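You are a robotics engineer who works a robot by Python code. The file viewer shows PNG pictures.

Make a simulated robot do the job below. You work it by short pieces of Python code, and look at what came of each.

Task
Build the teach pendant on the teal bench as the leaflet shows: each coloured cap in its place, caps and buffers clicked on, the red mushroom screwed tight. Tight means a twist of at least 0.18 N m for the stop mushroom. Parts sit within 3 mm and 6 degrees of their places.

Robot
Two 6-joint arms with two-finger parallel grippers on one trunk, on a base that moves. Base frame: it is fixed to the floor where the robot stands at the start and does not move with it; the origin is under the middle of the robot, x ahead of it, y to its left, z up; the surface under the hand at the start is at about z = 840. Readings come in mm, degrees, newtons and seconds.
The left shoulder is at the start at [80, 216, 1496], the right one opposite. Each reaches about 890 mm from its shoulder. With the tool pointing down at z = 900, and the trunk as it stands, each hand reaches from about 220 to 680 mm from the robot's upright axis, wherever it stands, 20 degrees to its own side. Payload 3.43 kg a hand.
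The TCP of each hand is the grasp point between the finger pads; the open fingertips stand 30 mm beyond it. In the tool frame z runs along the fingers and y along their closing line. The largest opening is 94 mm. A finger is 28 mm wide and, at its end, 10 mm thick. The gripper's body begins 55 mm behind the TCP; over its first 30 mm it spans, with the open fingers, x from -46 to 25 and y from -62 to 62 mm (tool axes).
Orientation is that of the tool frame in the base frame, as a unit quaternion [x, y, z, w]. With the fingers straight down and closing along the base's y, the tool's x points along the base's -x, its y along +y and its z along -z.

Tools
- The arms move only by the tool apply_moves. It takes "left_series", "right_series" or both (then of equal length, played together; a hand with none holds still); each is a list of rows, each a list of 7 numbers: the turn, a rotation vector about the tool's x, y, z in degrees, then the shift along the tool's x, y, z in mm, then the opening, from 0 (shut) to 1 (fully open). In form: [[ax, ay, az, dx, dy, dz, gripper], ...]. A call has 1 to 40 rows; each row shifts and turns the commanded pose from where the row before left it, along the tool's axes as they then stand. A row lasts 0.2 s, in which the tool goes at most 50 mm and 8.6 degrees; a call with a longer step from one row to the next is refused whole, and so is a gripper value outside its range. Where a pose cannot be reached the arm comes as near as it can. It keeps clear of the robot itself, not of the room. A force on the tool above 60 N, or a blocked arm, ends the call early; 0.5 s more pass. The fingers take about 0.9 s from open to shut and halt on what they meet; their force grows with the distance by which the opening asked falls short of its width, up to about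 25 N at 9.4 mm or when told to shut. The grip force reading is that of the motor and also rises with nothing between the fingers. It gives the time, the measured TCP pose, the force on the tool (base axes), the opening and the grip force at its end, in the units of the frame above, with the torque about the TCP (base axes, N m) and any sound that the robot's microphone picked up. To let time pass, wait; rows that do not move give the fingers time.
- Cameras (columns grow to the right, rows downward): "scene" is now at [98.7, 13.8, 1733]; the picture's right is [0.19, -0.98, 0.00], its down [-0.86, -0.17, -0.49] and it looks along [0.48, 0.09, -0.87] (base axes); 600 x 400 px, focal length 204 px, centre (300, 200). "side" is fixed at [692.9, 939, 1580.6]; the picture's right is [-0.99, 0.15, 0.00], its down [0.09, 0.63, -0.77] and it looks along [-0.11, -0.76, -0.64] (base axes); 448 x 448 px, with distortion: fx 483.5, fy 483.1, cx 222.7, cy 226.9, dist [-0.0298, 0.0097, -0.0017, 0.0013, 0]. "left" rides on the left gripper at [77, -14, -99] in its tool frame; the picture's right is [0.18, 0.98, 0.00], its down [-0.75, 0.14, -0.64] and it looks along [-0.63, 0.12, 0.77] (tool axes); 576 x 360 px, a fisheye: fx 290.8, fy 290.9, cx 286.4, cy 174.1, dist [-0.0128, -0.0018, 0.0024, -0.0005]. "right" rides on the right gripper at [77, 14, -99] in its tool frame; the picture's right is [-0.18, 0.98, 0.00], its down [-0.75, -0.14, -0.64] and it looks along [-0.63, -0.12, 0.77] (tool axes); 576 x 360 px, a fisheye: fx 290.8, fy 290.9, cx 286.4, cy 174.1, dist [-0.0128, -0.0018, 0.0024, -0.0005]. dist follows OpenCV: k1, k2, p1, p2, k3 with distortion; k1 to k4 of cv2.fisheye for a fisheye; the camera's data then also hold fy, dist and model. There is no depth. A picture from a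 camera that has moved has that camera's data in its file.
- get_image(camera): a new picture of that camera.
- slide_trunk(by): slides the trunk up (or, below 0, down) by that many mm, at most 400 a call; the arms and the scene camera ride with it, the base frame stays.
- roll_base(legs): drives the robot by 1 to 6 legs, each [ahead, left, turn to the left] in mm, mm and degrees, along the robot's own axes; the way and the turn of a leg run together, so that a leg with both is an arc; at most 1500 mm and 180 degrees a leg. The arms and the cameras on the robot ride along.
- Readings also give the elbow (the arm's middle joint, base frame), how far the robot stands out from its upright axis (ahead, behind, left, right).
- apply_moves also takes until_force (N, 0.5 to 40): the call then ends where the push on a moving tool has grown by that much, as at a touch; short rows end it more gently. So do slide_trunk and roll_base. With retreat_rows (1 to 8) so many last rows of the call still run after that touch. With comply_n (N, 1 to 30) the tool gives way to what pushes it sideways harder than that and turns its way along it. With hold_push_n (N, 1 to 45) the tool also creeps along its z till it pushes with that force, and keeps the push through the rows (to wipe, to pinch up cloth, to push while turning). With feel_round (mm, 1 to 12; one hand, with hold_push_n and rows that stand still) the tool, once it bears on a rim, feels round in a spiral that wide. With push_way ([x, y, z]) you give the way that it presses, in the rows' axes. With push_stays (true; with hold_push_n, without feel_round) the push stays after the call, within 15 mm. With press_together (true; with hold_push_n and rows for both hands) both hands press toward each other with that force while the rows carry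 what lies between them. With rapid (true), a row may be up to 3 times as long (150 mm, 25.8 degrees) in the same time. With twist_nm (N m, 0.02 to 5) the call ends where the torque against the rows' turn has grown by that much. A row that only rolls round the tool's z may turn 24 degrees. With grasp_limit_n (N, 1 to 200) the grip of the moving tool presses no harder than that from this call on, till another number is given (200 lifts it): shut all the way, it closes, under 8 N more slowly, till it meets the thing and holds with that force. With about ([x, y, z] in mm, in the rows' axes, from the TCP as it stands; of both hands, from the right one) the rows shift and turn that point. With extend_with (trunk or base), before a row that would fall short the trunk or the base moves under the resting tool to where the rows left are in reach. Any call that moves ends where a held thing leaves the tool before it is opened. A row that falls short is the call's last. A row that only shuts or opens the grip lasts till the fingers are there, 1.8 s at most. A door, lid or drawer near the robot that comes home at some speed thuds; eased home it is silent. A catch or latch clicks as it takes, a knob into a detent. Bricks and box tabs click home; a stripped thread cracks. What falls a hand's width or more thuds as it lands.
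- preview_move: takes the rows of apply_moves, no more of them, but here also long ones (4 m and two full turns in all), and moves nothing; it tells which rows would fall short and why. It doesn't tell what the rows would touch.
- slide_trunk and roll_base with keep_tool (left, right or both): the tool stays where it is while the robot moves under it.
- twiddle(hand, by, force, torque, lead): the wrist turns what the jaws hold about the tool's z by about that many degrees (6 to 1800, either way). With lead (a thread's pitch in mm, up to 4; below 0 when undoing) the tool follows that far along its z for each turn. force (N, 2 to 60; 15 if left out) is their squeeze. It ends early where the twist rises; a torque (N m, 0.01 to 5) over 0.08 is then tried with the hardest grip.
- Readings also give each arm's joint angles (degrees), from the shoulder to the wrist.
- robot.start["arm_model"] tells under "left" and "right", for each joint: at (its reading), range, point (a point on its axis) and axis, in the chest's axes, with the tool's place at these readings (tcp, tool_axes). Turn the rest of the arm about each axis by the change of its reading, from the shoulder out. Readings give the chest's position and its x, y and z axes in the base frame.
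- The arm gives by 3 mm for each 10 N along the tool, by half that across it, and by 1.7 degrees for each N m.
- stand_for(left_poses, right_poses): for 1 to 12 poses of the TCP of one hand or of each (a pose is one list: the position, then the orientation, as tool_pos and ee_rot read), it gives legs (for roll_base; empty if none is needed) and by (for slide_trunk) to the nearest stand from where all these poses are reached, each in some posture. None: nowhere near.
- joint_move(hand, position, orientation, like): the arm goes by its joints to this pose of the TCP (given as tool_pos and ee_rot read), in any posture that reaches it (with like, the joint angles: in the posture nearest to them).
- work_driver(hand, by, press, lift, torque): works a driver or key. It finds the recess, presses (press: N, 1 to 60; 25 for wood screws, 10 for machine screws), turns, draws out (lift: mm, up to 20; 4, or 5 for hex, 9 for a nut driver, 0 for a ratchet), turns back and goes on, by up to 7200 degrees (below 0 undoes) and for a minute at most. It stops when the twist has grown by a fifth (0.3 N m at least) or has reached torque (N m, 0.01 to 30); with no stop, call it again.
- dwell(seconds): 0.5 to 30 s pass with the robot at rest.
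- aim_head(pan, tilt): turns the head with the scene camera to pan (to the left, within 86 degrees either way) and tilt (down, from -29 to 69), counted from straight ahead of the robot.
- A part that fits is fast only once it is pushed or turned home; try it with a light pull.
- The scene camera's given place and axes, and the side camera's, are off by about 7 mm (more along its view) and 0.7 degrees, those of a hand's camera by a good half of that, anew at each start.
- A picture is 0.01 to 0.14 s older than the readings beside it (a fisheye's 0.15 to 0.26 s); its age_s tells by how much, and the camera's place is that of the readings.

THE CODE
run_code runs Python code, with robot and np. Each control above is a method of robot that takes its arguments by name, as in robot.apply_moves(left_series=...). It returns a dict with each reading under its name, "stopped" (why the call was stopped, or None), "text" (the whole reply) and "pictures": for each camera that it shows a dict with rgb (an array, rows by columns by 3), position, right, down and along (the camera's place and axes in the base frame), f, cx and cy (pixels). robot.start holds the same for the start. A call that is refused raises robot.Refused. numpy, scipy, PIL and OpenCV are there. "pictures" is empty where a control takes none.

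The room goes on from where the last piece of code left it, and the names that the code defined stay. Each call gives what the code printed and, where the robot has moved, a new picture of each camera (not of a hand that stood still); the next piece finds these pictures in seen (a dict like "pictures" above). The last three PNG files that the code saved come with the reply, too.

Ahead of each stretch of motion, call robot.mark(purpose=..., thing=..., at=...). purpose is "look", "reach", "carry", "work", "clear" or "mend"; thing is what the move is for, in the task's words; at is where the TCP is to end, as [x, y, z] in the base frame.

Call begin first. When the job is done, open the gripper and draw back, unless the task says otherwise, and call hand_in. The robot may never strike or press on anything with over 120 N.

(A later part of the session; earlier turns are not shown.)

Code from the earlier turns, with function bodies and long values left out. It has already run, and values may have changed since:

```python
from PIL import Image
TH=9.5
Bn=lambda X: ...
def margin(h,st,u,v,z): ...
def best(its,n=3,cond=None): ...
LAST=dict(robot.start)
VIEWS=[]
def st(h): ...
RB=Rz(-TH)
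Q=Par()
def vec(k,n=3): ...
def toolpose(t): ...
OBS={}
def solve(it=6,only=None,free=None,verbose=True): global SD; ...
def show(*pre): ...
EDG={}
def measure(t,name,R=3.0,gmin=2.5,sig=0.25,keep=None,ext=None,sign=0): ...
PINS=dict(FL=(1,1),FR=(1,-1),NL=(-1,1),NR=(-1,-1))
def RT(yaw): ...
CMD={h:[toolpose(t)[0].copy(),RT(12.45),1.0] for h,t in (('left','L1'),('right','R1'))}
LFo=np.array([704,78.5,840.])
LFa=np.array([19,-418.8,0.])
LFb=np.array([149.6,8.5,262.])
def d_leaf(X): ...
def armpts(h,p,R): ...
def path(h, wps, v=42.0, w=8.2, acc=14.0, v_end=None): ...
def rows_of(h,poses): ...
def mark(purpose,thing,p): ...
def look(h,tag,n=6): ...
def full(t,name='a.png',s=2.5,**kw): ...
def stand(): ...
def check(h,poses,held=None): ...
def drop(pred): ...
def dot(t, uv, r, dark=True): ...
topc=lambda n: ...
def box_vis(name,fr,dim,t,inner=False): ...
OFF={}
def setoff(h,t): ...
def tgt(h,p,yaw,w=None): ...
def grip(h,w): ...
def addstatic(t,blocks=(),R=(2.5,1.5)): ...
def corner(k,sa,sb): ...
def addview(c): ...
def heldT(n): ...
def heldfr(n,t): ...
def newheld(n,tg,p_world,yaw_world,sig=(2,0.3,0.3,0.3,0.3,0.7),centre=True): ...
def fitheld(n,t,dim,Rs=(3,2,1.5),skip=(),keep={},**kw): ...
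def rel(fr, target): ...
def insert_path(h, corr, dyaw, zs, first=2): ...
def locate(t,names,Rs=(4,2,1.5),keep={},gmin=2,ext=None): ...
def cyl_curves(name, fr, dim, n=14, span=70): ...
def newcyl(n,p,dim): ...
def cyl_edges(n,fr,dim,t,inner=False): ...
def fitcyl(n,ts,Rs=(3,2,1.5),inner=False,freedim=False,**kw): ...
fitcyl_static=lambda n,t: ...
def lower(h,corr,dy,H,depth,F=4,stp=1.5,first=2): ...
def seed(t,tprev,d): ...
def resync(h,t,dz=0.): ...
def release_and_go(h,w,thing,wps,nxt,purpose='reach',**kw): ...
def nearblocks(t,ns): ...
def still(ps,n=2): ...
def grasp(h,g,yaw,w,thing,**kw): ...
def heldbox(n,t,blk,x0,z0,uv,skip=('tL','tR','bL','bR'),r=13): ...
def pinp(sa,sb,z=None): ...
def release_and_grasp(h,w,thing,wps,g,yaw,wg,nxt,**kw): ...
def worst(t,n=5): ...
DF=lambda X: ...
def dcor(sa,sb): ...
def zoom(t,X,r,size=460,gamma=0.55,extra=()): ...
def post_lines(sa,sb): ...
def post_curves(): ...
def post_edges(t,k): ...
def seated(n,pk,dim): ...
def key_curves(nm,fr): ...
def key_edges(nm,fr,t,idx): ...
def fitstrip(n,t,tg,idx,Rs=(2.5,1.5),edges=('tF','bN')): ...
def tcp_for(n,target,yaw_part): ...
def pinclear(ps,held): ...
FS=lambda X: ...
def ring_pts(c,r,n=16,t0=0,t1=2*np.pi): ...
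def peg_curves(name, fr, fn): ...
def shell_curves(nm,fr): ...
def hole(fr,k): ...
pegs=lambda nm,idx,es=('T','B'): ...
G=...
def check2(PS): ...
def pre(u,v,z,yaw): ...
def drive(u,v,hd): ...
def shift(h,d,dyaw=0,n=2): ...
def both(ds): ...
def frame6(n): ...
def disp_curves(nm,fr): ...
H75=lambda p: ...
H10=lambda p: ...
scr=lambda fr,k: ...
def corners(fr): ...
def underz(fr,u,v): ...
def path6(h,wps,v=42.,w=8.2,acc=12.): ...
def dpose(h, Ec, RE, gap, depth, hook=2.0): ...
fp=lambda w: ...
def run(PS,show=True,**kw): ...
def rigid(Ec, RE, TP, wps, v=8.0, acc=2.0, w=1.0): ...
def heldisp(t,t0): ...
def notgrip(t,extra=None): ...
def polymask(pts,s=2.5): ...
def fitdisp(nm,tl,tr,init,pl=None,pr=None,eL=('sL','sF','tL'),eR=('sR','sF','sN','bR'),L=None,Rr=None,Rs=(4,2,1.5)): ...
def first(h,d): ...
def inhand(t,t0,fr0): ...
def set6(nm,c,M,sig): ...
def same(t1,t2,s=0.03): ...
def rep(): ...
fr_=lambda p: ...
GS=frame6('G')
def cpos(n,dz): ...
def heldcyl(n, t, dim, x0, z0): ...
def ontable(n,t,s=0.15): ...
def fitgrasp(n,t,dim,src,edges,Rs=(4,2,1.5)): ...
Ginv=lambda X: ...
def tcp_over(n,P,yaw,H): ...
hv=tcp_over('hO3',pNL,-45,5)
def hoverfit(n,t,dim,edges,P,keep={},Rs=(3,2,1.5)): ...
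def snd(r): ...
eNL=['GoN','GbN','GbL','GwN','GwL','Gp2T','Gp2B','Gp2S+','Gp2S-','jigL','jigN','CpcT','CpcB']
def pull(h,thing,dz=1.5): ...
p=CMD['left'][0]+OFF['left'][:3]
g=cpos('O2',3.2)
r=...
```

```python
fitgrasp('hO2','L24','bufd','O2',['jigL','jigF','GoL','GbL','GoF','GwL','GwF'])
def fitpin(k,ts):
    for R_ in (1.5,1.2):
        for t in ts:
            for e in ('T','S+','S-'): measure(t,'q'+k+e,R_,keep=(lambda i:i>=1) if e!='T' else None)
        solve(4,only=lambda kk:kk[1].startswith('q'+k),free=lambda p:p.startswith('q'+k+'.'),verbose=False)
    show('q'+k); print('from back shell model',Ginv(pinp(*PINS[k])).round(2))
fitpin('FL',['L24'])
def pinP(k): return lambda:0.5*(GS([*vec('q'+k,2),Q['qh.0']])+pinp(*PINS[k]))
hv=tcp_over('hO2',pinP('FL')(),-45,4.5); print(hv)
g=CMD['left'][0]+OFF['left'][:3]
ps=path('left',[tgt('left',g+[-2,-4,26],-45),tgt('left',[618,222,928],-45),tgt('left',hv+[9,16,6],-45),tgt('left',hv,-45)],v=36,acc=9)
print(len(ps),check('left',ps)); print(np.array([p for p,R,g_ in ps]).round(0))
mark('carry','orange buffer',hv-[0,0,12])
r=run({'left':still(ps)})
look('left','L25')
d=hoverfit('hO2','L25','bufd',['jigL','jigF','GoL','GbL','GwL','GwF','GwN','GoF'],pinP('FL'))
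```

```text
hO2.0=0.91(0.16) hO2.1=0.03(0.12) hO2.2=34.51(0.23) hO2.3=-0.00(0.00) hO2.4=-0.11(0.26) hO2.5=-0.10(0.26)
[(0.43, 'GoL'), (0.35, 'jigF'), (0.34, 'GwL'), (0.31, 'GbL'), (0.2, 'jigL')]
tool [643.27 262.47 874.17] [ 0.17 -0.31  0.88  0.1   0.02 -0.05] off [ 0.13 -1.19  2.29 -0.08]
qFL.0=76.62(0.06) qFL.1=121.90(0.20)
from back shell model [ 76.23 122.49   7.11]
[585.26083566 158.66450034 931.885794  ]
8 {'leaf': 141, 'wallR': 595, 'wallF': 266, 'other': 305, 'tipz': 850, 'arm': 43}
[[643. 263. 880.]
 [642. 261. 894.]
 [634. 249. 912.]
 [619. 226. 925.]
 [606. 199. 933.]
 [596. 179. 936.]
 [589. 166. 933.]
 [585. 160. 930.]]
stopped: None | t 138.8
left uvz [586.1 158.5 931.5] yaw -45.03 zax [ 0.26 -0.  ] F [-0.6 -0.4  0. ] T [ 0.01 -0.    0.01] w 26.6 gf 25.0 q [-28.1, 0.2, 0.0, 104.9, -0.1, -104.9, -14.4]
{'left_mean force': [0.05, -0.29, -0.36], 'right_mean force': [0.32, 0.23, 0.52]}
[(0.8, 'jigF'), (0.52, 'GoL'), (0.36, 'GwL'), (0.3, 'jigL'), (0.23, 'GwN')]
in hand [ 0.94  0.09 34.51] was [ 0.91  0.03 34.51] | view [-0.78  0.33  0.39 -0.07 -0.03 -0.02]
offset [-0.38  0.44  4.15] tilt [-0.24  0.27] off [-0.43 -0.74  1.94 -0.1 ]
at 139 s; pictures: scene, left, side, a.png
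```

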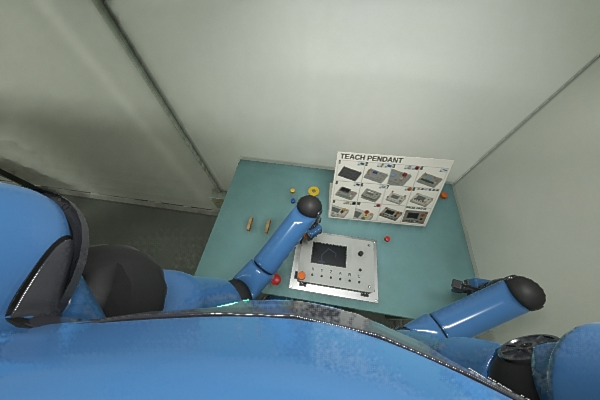

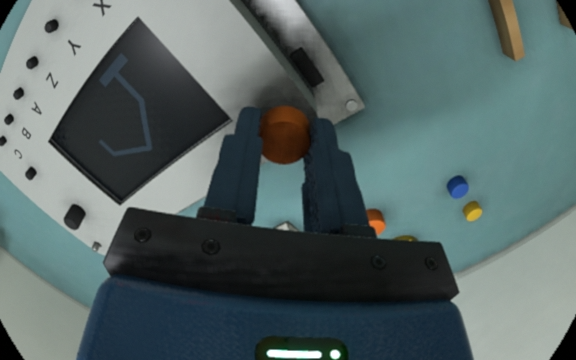

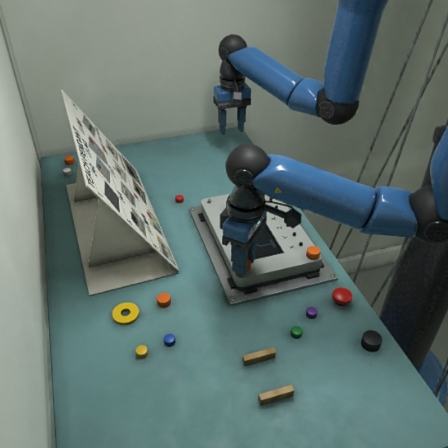

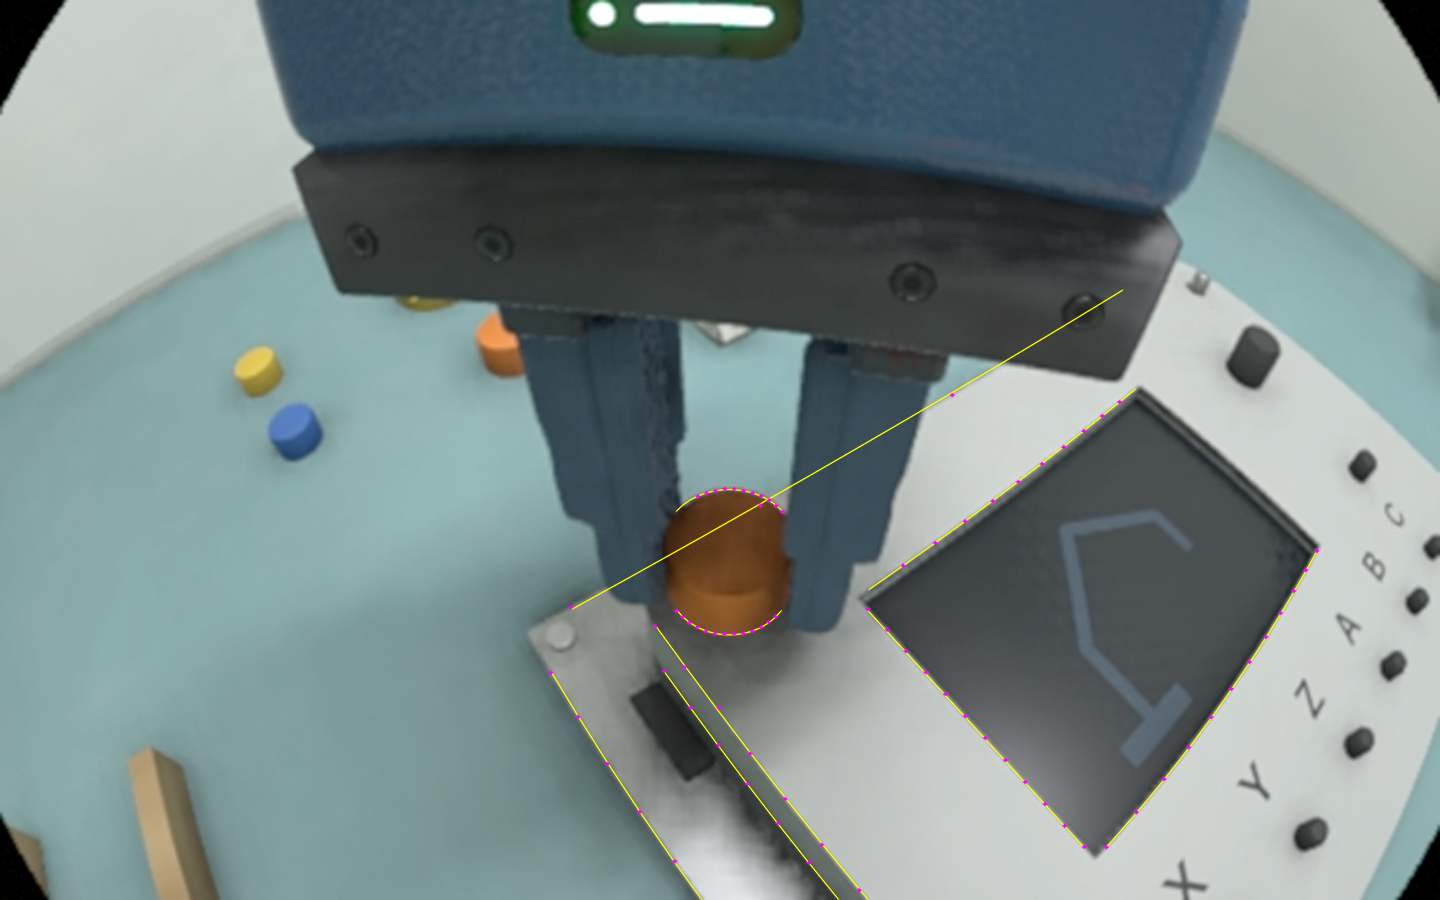

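```python
def unobs(t,*ns):
    for n in ns: OBS.pop((t,n),None); EDG.pop((t,n),None)
unobs('L25','jigF')
pegs=lambda ii:[f'Gp{i}{s}' for i in ii for s in ('T','B','S+','S-')]
eFL=['jigL','GoL','GbL','GwL','GwF','GwN','GwR','GsT','GsB','GsS+','GsS-','GkT','GkB','CbcT','CbcB','CycT','CycB']+pegs(range(3))
d=hoverfit('hO2','L25','bufd',eFL,pinP('FL'),Rs=(2,1.5))
def seat(h,d,thing,depth,F=20,rnd=2,gap=0.8):
    H=d[2]-gap; zs=[H*0.45,H*0.85,H]
    ps=insert_path(h,[-d[0],-d[1]],0,zs,first=2)
    end=CMD[h][0]+OFF[h][:3]-[d[0],d[1],d[2]+depth]
    mark('carry',thing,end); run({h:ps},show=False)
    mark('work',thing,end); r=run({h:[tuple(CMD[h])]*3},hold_push_n=F,feel_round=rnd); return r
r=seat('left',d,'orange buffer',7.1)
look('left','L26')
d=hoverfit('hO2','L26','bufd',eFL,lambda:pinP('FL')()-[0,0,7.1])
```

```text
[(0.52, 'GkT'), (0.49, 'GsB'), (0.46, 'GwR'), (0.46, 'GwL'), (0.46, 'GoL')]
in hand [ 0.93  0.1  34.51] was [ 0.94  0.09 34.51] | view [-0.64  0.28  0.39 -0.09  0.05 -0.05]
offset [-0.29  0.39  4.14] tilt [-0.17  0.29] off [-0.29 -0.79  1.94 -0.13]
stopped: stopped in row 3 (left hand): it sank and bears again, or is held from two sides; the commanded pose is now the measured one | t 142.2
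left uvz [584.9 158.  919.1] yaw -45.03 zax [-0.05 -0.1 ] F [-1.9 -0.6  0.6] T [0.08 0.02 0.  ] w 26.6 gf 25.6 q [-27.9, 0.2, 0.0, 102.9, 0.2, -103.2, -14.6]
{'left_mean force': [-0.54, -0.26, 6.8], 'right_mean force': [0.07, 0.0, 0.05], 'the left tool went since the first touch': [-0.1, -0.2, -1.0], 'heard': 'snap'}
[(0.57, 'GwR'), (0.49, 'GsB'), (0.41, 'GwL'), (0.41, 'Gp1T'), (0.41, 'GkT')]
in hand [ 0.89  0.08 34.5 ] was [ 0.93  0.1  34.51] | view [ 0.42  0.74  0.94 -0.12  0.1  -0.04]
offset [ 0.15  0.29 -0.22] tilt [0.16 0.42] off [ 0.55  1.05  0.96 -0.17]
at 142 s; pictures: scene, left, side, a.png
```

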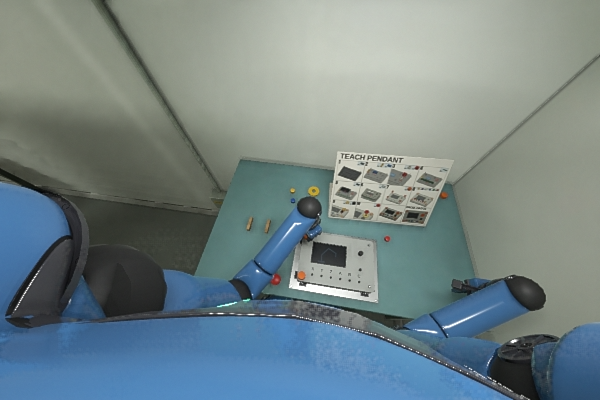

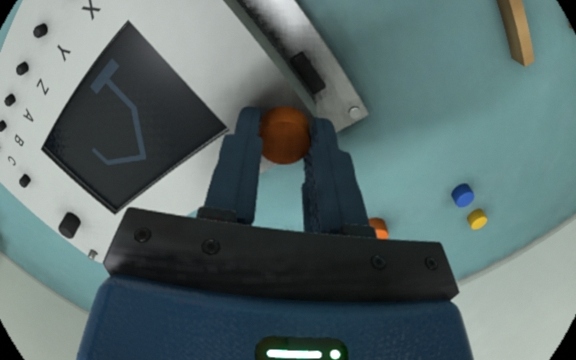

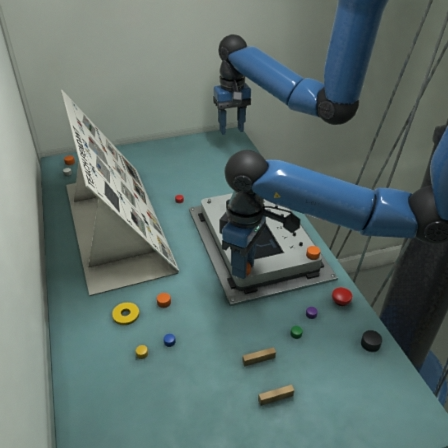

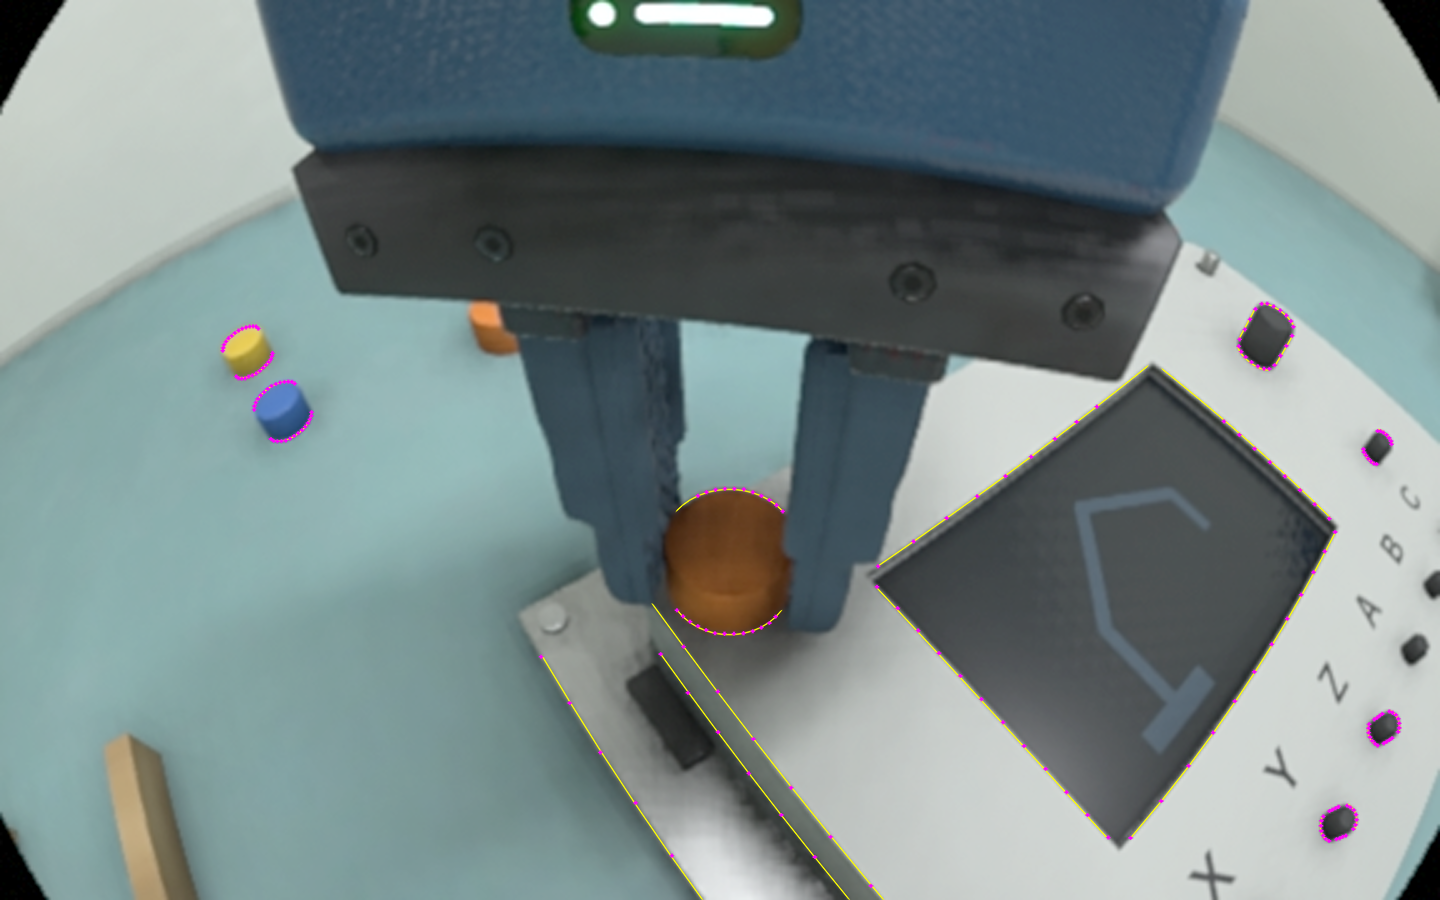

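```python
F=pull('left','orange buffer',1.8)
g=cpos('O1',3.2)
for y in (-90,-70,-45,-20,0,20,45):
    print(y,check('left',[(g+[0,0,dz],RT(y),44/94) for dz in (0,30,60)]))
print(LFo,LFa,LFb)
```

```text
pull [-2.6 -1.4 -1.6] None None
-90 {'leaf': 21, 'wallR': 617, 'wallF': 172, 'other': 338, 'tipz': 843, 'arm': 49}
-70 {'leaf': 23, 'wallR': 600, 'wallF': 160, 'other': 338, 'tipz': 843, 'arm': 49}
-45 {'leaf': 13, 'wallR': 588, 'wallF': 158, 'other': 338, 'tipz': 843, 'arm': 49}
-20 {'leaf': 1, 'wallR': 591, 'wallF': 170, 'other': 338, 'tipz': 843, 'arm': 49}
0 {'leaf': 10, 'wallR': 603, 'wallF': 186, 'other': 338, 'tipz': 843, 'arm': 49}
20 {'leaf': 7, 'wallR': 598, 'wallF': 170, 'other': 338, 'tipz': 843, 'arm': 49}
45 {'leaf': 10, 'wallR': 568, 'wallF': 158, 'other': 338, 'tipz': 843, 'arm': 49}
[704.   78.5 840. ] [  19.  -418.8    0. ] [149.6   8.5 262. ]
at 143 s; pictures: scene, side
```

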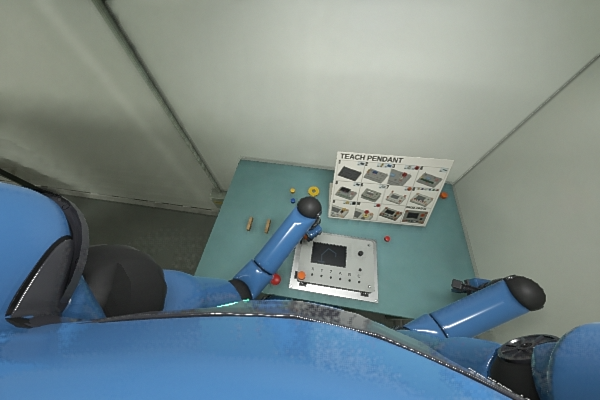

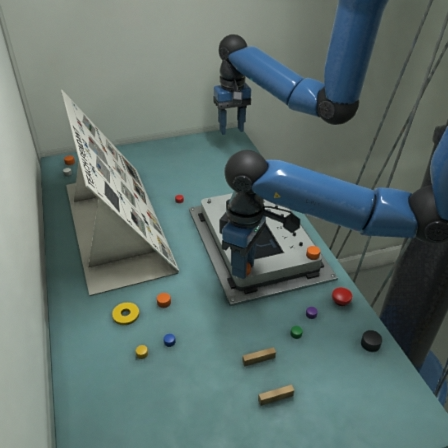

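```python
look('left','L27')
for i in range(6): Q[f'dL27.{i}']=Q[f'dL26.{i}']
d=hoverfit('hO2','L27','bufd',eFL,lambda:pinP('FL')()-[0,0,7.1]); st('left'); print(toolpose('L27')[0]-toolpose('L26')[0])
```

```text
[(0.54, 'GwR'), (0.48, 'GsB'), (0.44, 'GkT'), (0.4, 'GwL'), (0.4, 'Gp1T')]
in hand [ 0.87  0.08 34.51] was [ 0.89  0.08 34.5 ] | view [ 0.38  0.8   0.98 -0.12  0.1  -0.04]
offset [ 0.16  0.25 -0.24] tilt [0.17 0.44] off [ 0.55  1.05 -0.85 -0.15]
left uvz [585.  158.  919.1] yaw -45.03 zax [-0.05 -0.1 ] F [-3.8 -1.3 -1.2] T [0.07 0.01 0.03] w 26.6 gf 24.9 q [-27.9, 0.2, 0.0, 102.8, 0.3, -103.1, -14.5]
[ 0.00627427 -0.00247373 -0.01307874]
at 143 s; pictures: a.png
```

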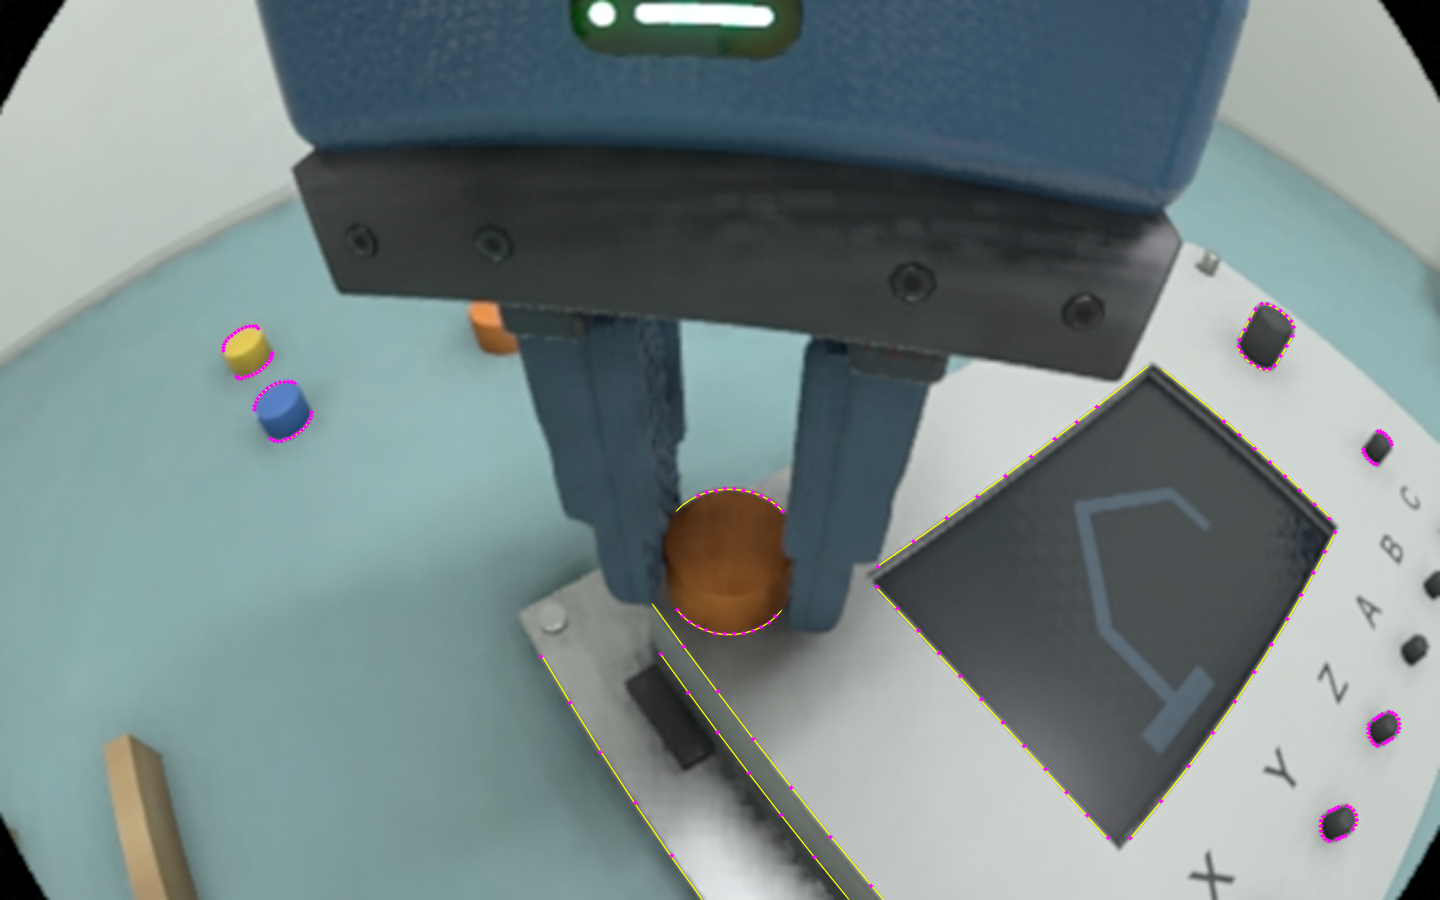

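```python
OFF['left']=np.array([0.5,0.3,0.6,0.])
p=CMD['left'][0]+OFF['left'][:3]; g=cpos('O1',3.2)
r=release_and_grasp('left',38,'orange buffer',[tgt('left',p+[0,0,13],-45,39),tgt('left',p+[35,3,20],-52,42),tgt('left',[712,158,920],-72,44)],g,-76,44,'orange buffer',v=40,acc=9)
look('left','L28')
full('L28','a.png',names=['jigL','jigF','GoL','GbL','GoF','GbF','qFRT','qFRB','CbcT','CbcB','CycT','CycB','RgcT','RgcB','O1cT','O1cB'])
```

```text
10 {'leaf': 26, 'wallR': 594, 'wallF': 163, 'other': 304, 'tipz': 842, 'arm': 41}
stopped: None | t 147.3
left uvz [753.8 151.5 872.6] yaw -76.24 zax [-0.32 -0.17] F [ 1.  -0.2 -0.2] T [-0.   -0.06 -0.04] w 26.9 gf 25.6 q [-19.0, 27.0, 0.0, 57.6, 0.3, -84.8, -54.8]
{'left_mean force': [-0.02, 0.02, 0.13], 'right_mean force': [0.23, 0.07, -0.18]}
at 147 s; pictures: scene, left, side, a.png
```

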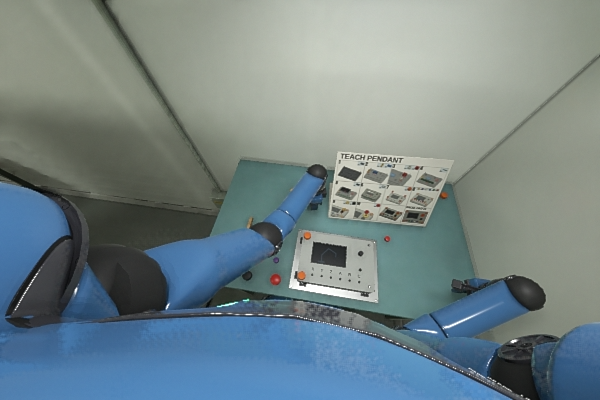

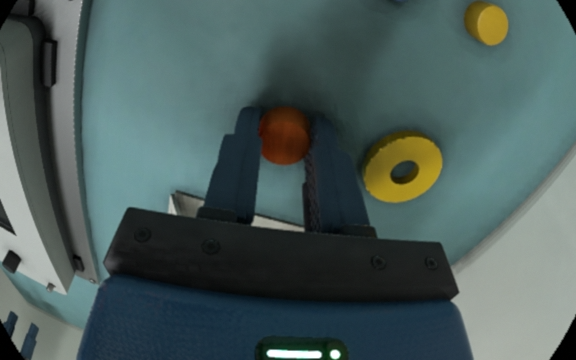

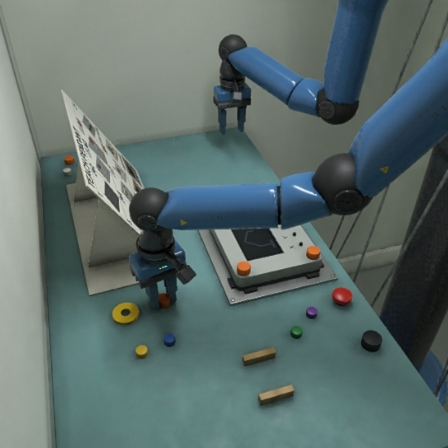

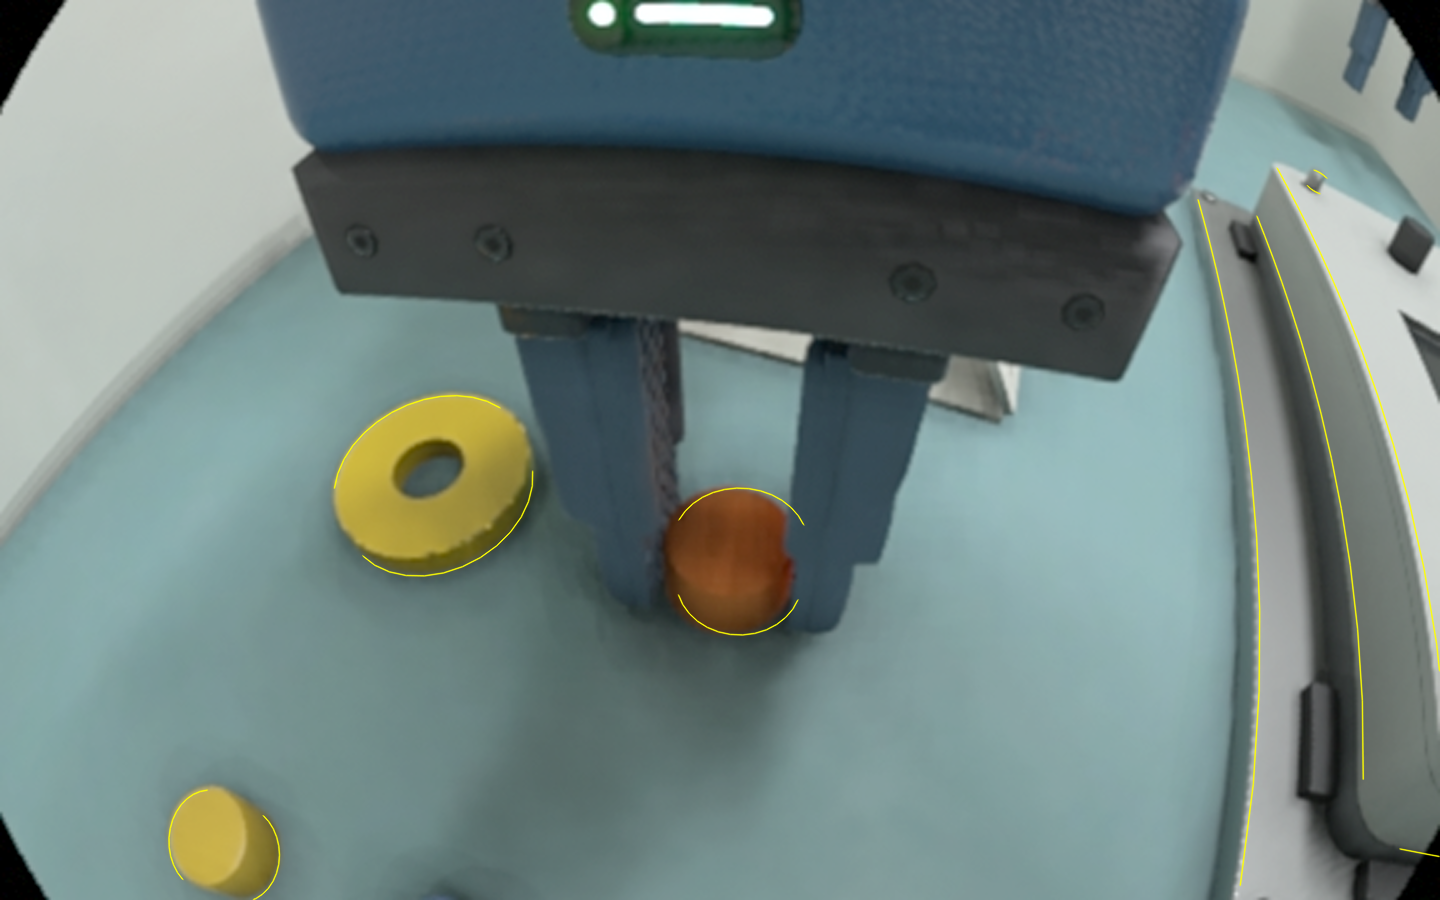

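```python
fitgrasp('hO1','L28','bufd','O1',['jigF','GbF','RgcT','RgcB','CycT','CycB','GsT','GsB','GsS+','GsS-'])
fitpin('FR',['L25','L26','L28'])
hv=tcp_over('hO1',pinP('FR')(),-76,4.5); print(hv); OFF['left'][:3]=[1,-0.5,1.2]
g=CMD['left'][0]+OFF['left'][:3]
ps=path('left',[tgt('left',g+[-5,0,24],-76),tgt('left',[690,130,928],-76),tgt('left',[628,30,940],-76),tgt('left',hv+[6,20,6],-76),tgt('left',hv,-76)],v=44,acc=10)
print(len(ps),check('left',ps)); print(np.array([p for p,R,g_ in ps]).round(0))
mark('carry','orange buffer',hv-[0,0,12])
r=run({'left':still(ps)})
look('left','L29')
eFR=['jigF','GoF','GsT','GsB','GsS+','GsS-','GkT','GkB','GkS+','GkS-','CrcT','CrcB','GoR','qNRT']+pegs([4,5])
d=hoverfit('hO1','L29','bufd',eFR,pinP('FR'))
```

```text
hO1.0=1.11(0.12) hO1.1=0.14(0.12) hO1.2=33.78(0.16) hO1.3=0.00(0.00) hO1.4=0.31(0.26) hO1.5=0.06(0.26)
[(0.36, 'RgcB'), (0.3, 'RgcT'), (0.24, 'GsS-'), (0.23, 'GbF'), (0.22, 'jigF')]
tool [752.42 152.88 873.47] [-0.86  0.75  0.72  0.    0.06 -0.03] off [ 2.2   0.4   1.19 -0.28]
qFR.0=75.81(0.18) qFR.1=-121.63(0.34)
from back shell model [  75.86 -121.55    7.11]
[584.71484996 -85.5629529  930.99423514]
12 {'leaf': 26, 'wallR': 367, 'wallF': 164, 'other': 144, 'tipz': 851, 'arm': 28}
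[[749. 152. 881.]
 [744. 152. 898.]
 [723. 146. 914.]
 [692. 133. 926.]
 [666. 105. 933.]
 [646.  71. 937.]
 [629.  35. 939.]
 [613.  -1. 939.]
 [600. -35. 937.]
 [591. -60. 936.]
 [586. -77. 933.]
 [584. -85. 930.]]
stopped: None | t 150.2
left uvz [585.  -85.1 930.1] yaw -75.83 zax [-0.39 -0.26] F [ 0.1  0.4 -0.4] T [-0.02 -0.03  0.01] w 26.9 gf 24.2 q [-51.5, 28.2, 0.0, 66.3, 0.4, -94.5, -21.7]
{'left_mean force': [-0.24, 0.17, -0.45], 'right_mean force': [0.71, -0.06, 0.18]}
[(0.88, 'GkS+'), (0.75, 'GsS-'), (0.46, 'qNRT'), (0.43, 'GoF'), (0.37, 'GkT')]
in hand [ 1.1   0.14 33.78] was [ 1.11  0.14 33.78] | view [ 0.71  0.11  1.42  0.05 -0.14  0.02]
offset [1.12 0.87 5.92] tilt [-0.06  0.08] off [ 2.26  0.5   2.63 -0.07]
at 150 s; pictures: scene, left, side, a.png
```

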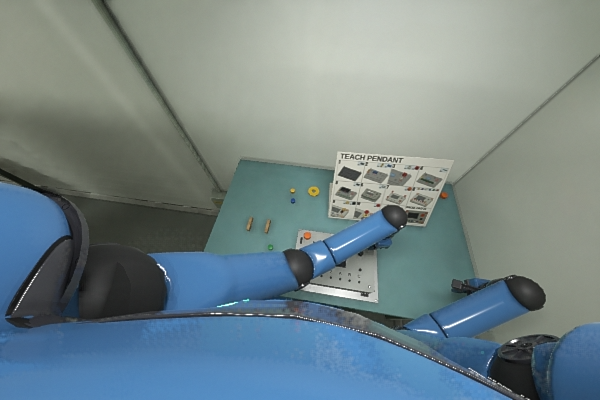

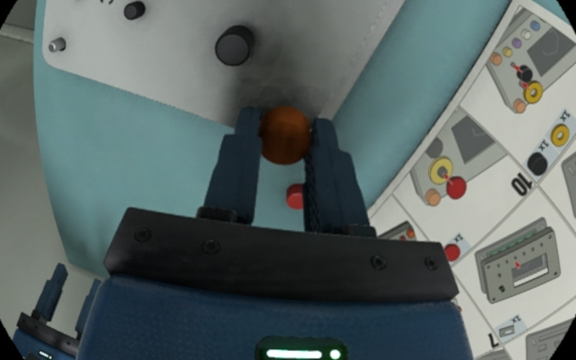

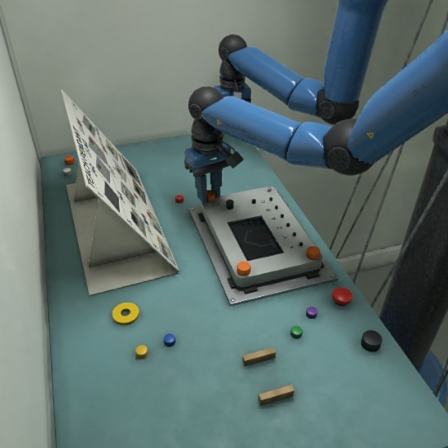

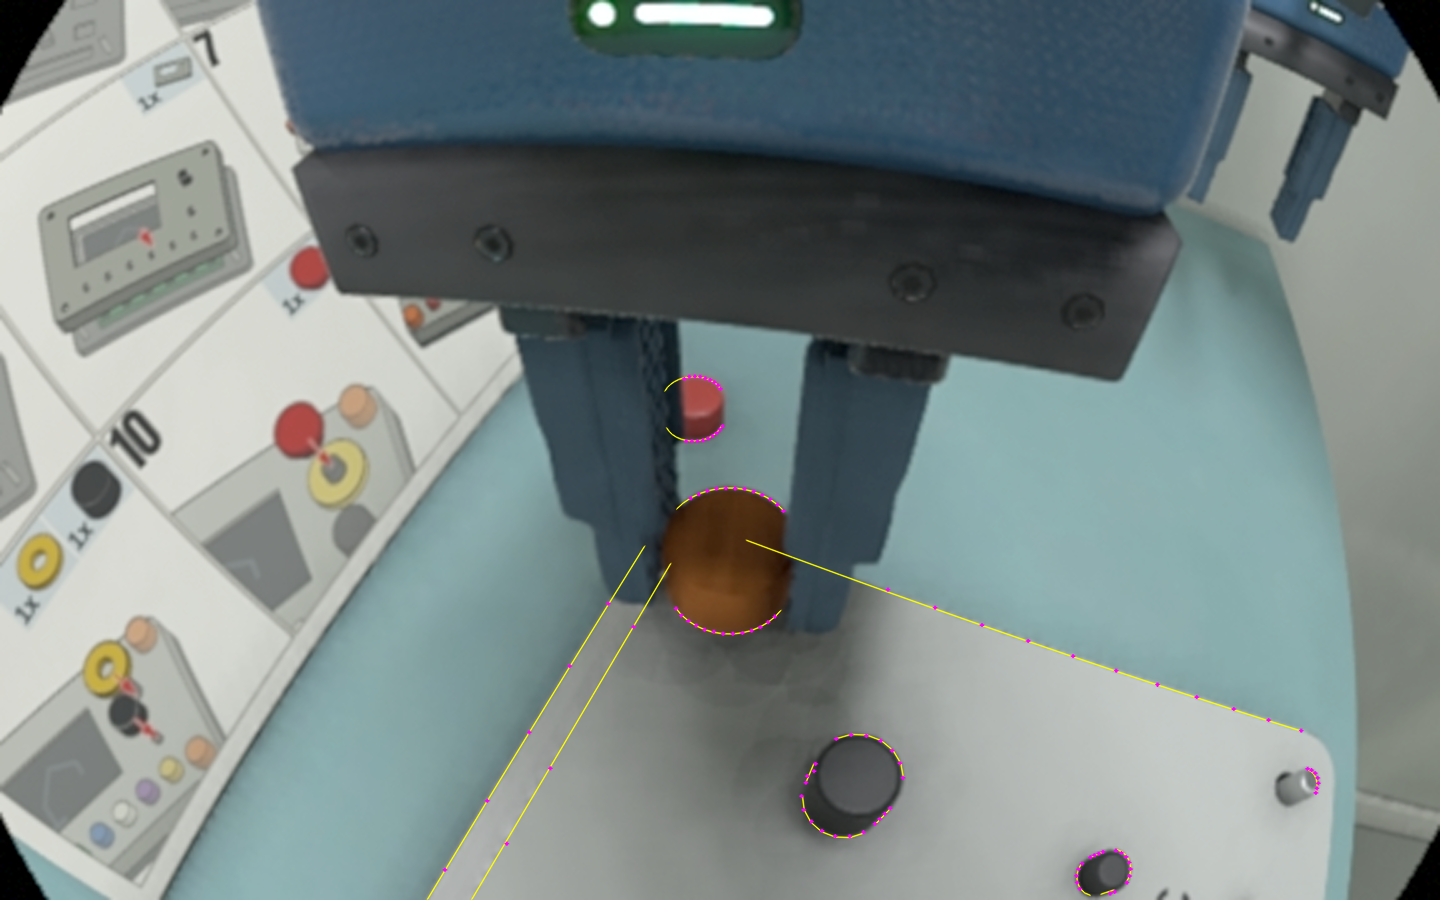

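```python
fitpin('NR',['L29','L21','L22','L23'])
r=seat('left',d,'orange buffer',7.1)
look('left','L30')
d=hoverfit('hO1','L30','bufd',eFR,lambda:pinP('FR')()-[0,0,7.1])
if r.get('heard')=='snap': F=pull('left','orange buffer',2.5)
```

```text
qNR.0=-78.03(0.13) qNR.1=-121.67(0.10)
from back shell model [ -77.86 -121.32    7.11]
stopped: stopped in row 3 (left hand): it sank and bears again, or is held from two sides; the commanded pose is now the measured one | t 153.3
left uvz [585.6 -85.2 918.6] yaw -75.51 zax [-0.4 -0.1] F [-0.8  2.2  0.2] T [ 0.09 -0.03  0.04] w 27.0 gf 24.9 q [-51.6, 28.9, 0.0, 62.7, 0.4, -91.9, -21.3]
{'left_mean force': [-0.59, 1.16, 5.97], 'right_mean force': [0.08, 0.1, 0.01], 'the left tool went since the first touch': [0.0, 0.4, -1.2], 'heard': 'snap'}
[(0.84, 'GkS+'), (0.53, 'jigF'), (0.46, 'GsS-'), (0.42, 'hO1L30cT'), (0.41, 'GoF')]
in hand [ 1.04  0.14 33.76] was [ 1.1   0.14 33.78] | view [-0.32 -0.36 -0.09  0.09 -0.04 -0.  ]
offset [ 0.25 -0.27 -0.59] tilt [ 0.08 -0.12] off [-0.39 -0.54  0.18  0.25]
pull [-3.   1.6 -3.2] None None
at 154 s; pictures: scene, left, side, a.png
```

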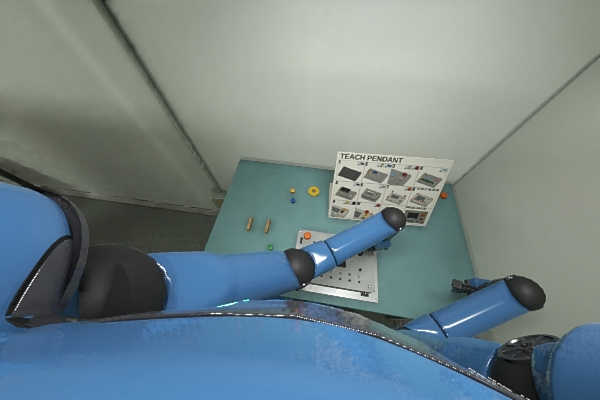

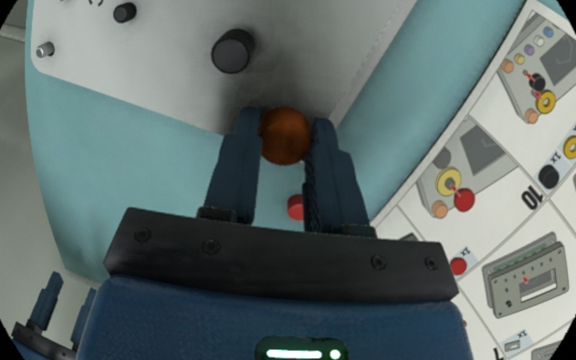

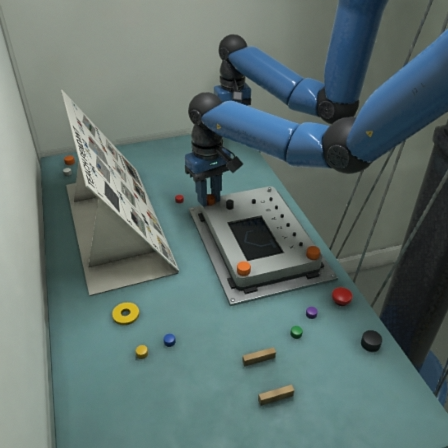

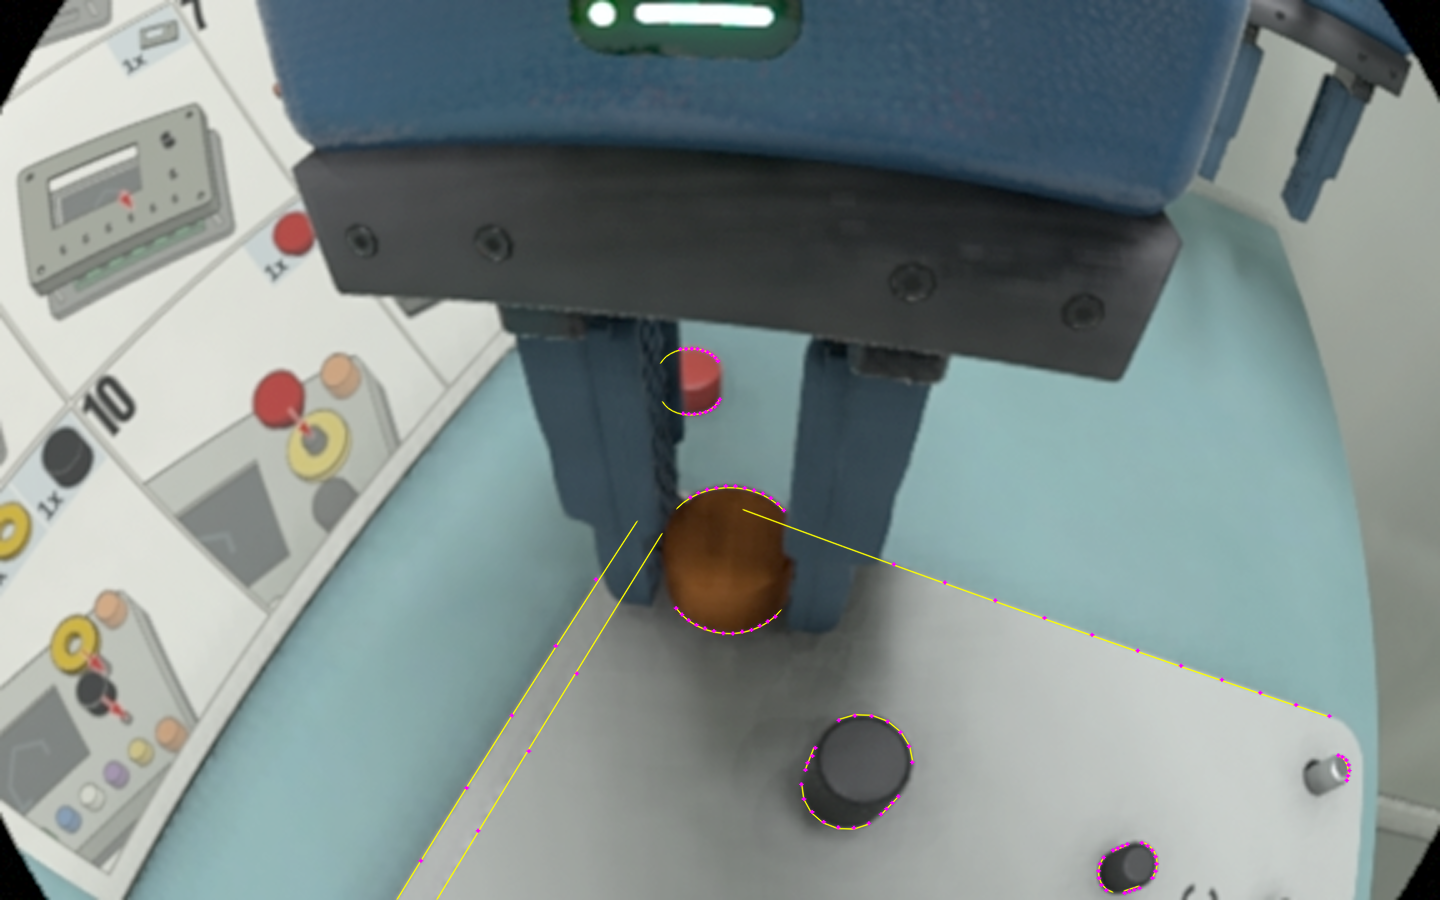

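```python
print([ (g.min(),g.max()) for g in G], G[0].shape)
pegP=lambda i:GS([Q['Fp.0'],(2.5-i)*Q['Fp.1'],Q['Fp.3']])
studP=GS([Q['Fs.0'],Q['Fs.1'],Q['Fs.3']]); shaftP=GS([Q['Fk.0'],Q['Fk.1'],Q['Fk.3']]); print(studP,shaftP,[pegP(i).round(1) for i in range(6)])
def pick(h,n,zs=(873,915)): return (h,Q[n+'.0'],Q[n+'.1'],zs)
def put(h,P,zs=(919,938)): return (h,P[0],P[1],zs)
mush=('left',410,256.5,(885,930))
cond=(G[1]<=250)&(G[1]>=-120)&(G[0]<=205)
L='left'; R_='right'
sets={'B':[pick(R_,'O4',(873,900)),pick(R_,'Cw',(873,900)),pick(R_,'Cr'),put(R_,pinP('NR')()),put(R_,pegP(0)),put(R_,pegP(3))],
 'B+':[pick(R_,'O4',(873,900)),pick(R_,'Cw',(873,900)),pick(R_,'Cr'),put(R_,pinP('NR')()),put(R_,pegP(0)),put(R_,pegP(3)),pick(L,'Cg'),pick(L,'Cp'),put(L,pegP(1)),put(L,pegP(4)),put(L,pegP(5))],
 'CD blue':[pick(L,'Cb'),pick(L,'Rg'),put(L,pegP(2)),put(L,studP,(920,948)),pick(L,'Kn'),put(L,shaftP,(920,940)),mush,put(L,studP,(925,955))],
 'C blue':[pick(L,'Cb'),pick(L,'Rg'),put(L,pegP(2)),put(L,studP,(920,948))],
 'C blue+mush':[pick(L,'Cb'),pick(L,'Rg'),put(L,pegP(2)),put(L,studP,(920,948)),mush],
 'C blue+knob':[pick(L,'Cb'),pick(L,'Rg'),put(L,pegP(2)),put(L,studP,(920,948)),pick(L,'Kn'),put(L,shaftP,(920,940))],
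 'D':[pick(L,'Kn'),put(L,shaftP,(920,940)),mush,put(L,studP,(925,955))],
 'D+ring':[pick(L,'Rg'),pick(L,'Kn'),put(L,shaftP,(920,940)),mush,put(L,studP,(925,955))]}
for k,v in sets.items(): print(k,best(v,3,cond))
for k,v in sets.items(): print(k,'here',[round(float(min(margin(h,stand(),u,v_,z) for z in zs))) for h,u,v_,zs in v])
```

```text
[(np.float64(60.0), np.float64(320.0)), (np.float64(-120.0), np.float64(220.0)), (np.float64(-30.0), np.float64(40.0)), (np.float64(1400.0), np.float64(1500.0))] (27, 35, 29, 11)
[544.48932583 -51.03610684 902.77651995] [484.88548757 -51.49640364 894.16212025] [array([441.4, 121.9, 891.8]), array([441.5,  87.9, 891.7]), array([441.5,  53.8, 891.7]), array([441.6,  19.8, 891.6]), array([441.7, -14.2, 891.6]), array([441.8, -48.3, 891.5])]
B [([190.0, -120.0, 40.0, 1430.0], 23), ([190.0, -120.0, 37.5, 1430.0], 22), ([190.0, -110.0, 37.5, 1430.0], 21)]
B+ [([190.0, -120.0, 22.5, 1420.0], 4), ([190.0, -120.0, 22.5, 1430.0], 4), ([180.0, -120.0, 25.0, 1420.0], 4)]
CD blue [([170.0, 200.0, -12.5, 1410.0], 5), ([160.0, 210.0, -15.0, 1410.0], 4), ([170.0, 200.0, -12.5, 1420.0], 2)]
C blue [([190.0, 100.0, -30.0, 1480.0], 57), ([190.0, 110.0, -30.0, 1480.0], 57), ([180.0, 60.0, -30.0, 1480.0], 56)]
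C blue+mush [([160.0, 220.0, -27.5, 1440.0], 26), ([150.0, 220.0, -30.0, 1440.0], 26), ([160.0, 200.0, -25.0, 1440.0], 25)]
C blue+knob [([190.0, -120.0, -10.0, 1450.0], 27), ([190.0, -120.0, -10.0, 1460.0], 25), ([190.0, -120.0, -7.5, 1450.0], 24)]
D [([80.0, -60.0, 5.0, 1500.0], 90), ([70.0, -60.0, 2.5, 1500.0], 90), ([70.0, -80.0, 5.0, 1500.0], 90)]
D+ring [([160.0, 210.0, -15.0, 1400.0], 7), ([150.0, 220.0, -17.5, 1400.0], 6), ([160.0, 220.0, -15.0, 1400.0], 6)]
B here [-141, -126, 67, 61, 14, 54]
B+ here [-141, -126, 67, 61, 14, 54, 66, 75, 2, -53, -71]
CD blue here [61, -11, -16, 14, -42, -36, 45, 14]
C blue here [61, -11, -16, 14]
C blue+mush here [61, -11, -16, 14, 45]
C blue+knob here [61, -11, -16, 14, -42, -36]
D here [-42, -36, 45, 14]
D+ring here [-11, -42, -36, 45, 14]
at 154 s; pictures: none, as the robot has not moved
```

```python
print(robot.start.get('stands out'),robot.start.get('robot x, y, heading'),LAST['stands out'],LAST['left_elbow'],LAST['right_elbow'])
print([ (c['tag'],np.round(RB@c['chest'],0).tolist(),round(np.degrees(np.arctan2(c['chestR'][0][1],c['chestR'][0][0]))-TH,1)) for c in VIEWS if c['tag'][0] in 'LR'][::4])
print(robot.start['text'][:1500])
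im=robot.get_image(camera='scene')['pictures']['scene']['rgb']; Image.fromarray(im).resize((1500,1000),Image.LANCZOS).save('a.png')
```

```text
[581.0, 332.0, 489.0, 306.0] [1.9, 0.7, 0.2] [460.0, 378.0, 332.0, 543.0] [367.9, 235.2, 1150.1] [284.8, -58.6, 1086.5]
[('L0', [0.0, 0.0, 1495.0], np.float64(-9.5)), ('R2', [174.0, -78.0, 1451.0], np.float64(12.5)), ('R6', [175.0, -78.0, 1451.0], np.float64(12.5)), ('R10', [175.0, -78.0, 1451.0], np.float64(12.5)), ('R14', [174.0, -78.0, 1451.0], np.float64(12.5)), ('R18', [174.0, -78.0, 1451.0], np.float64(12.5)), ('L4', [174.0, -78.0, 1451.0], np.float64(12.5)), ('R21', [189.0, 123.0, 1452.0], np.float64(-2.5)), ('R23', [191.0, 129.0, 1450.0], np.float64(-2.5)), ('R25', [191.0, 129.0, 1450.0], np.float64(-2.5)), ('R27', [191.0, 129.0, 1450.0], np.float64(-2.5)), ('R29', [190.0, 129.0, 1450.0], np.float64(-2.5)), ('R31', [191.0, 129.0, 1450.0], np.float64(-2.5)), ('L17', [191.0, 129.0, 1450.0], np.float64(-2.5)), ('L19', [191.0, 129.0, 1450.0], np.float64(-2.5)), ('L23', [190.0, 128.0, 1450.0], np.float64(-2.5)), ('L27', [190.0, 128.0, 1450.0], np.float64(-2.5))]
time_s: 0.0
left_tool_pos: [491.2, 426.7, 1062.9]
left_ee_rot: [0.0, 1.0, 0.0, 0.0]
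left_contact_force: [0.0, -0.6, -0.2]
left_wrist_torque: [0.0, -0.02, -0.04]
left_grip_width: 94.0
left_grip_force: 0.0
left_joint angles: [27.2, 19.9, 0.0, 95.2, 0.0, -115.1, -27.2]
left_elbow: [221.9, 287.3, 1166.0]
right_tool_pos: [530.5, -37.8, 1063.8]
right_ee_rot: [0.0, 1.0, 0.0, 0.0]
right_contact_force: [0.1, -0.6, -0.6]
right_wrist_torque: [-0.01, 0.02, 0.0]
right_grip_width: 94.0
right_grip_force: 0.0
right_joint angles: [-21.5, 23.3, 0.0, 89.9, 0.0, -113.2, 21.5]
right_elbow: [243.5, -152.2, 1175.5]
trunk travel left (down, up): [-827.0, 13.0]
robot x, y, heading: [1.9, 0.7, 0.2]
stands out: [581.0, 332.0, 489.0, 306.0]
chest position: [0.1, 0.5, 1494.9]
chest axes: [[1.0, 0.0, -0.0002], [0.0, 1.0, -0.0001], [0.0002, 0.0001, 1.0]]
head pan, tilt: [11.2, 60.8]
at 154 s; pictures: a.png
```

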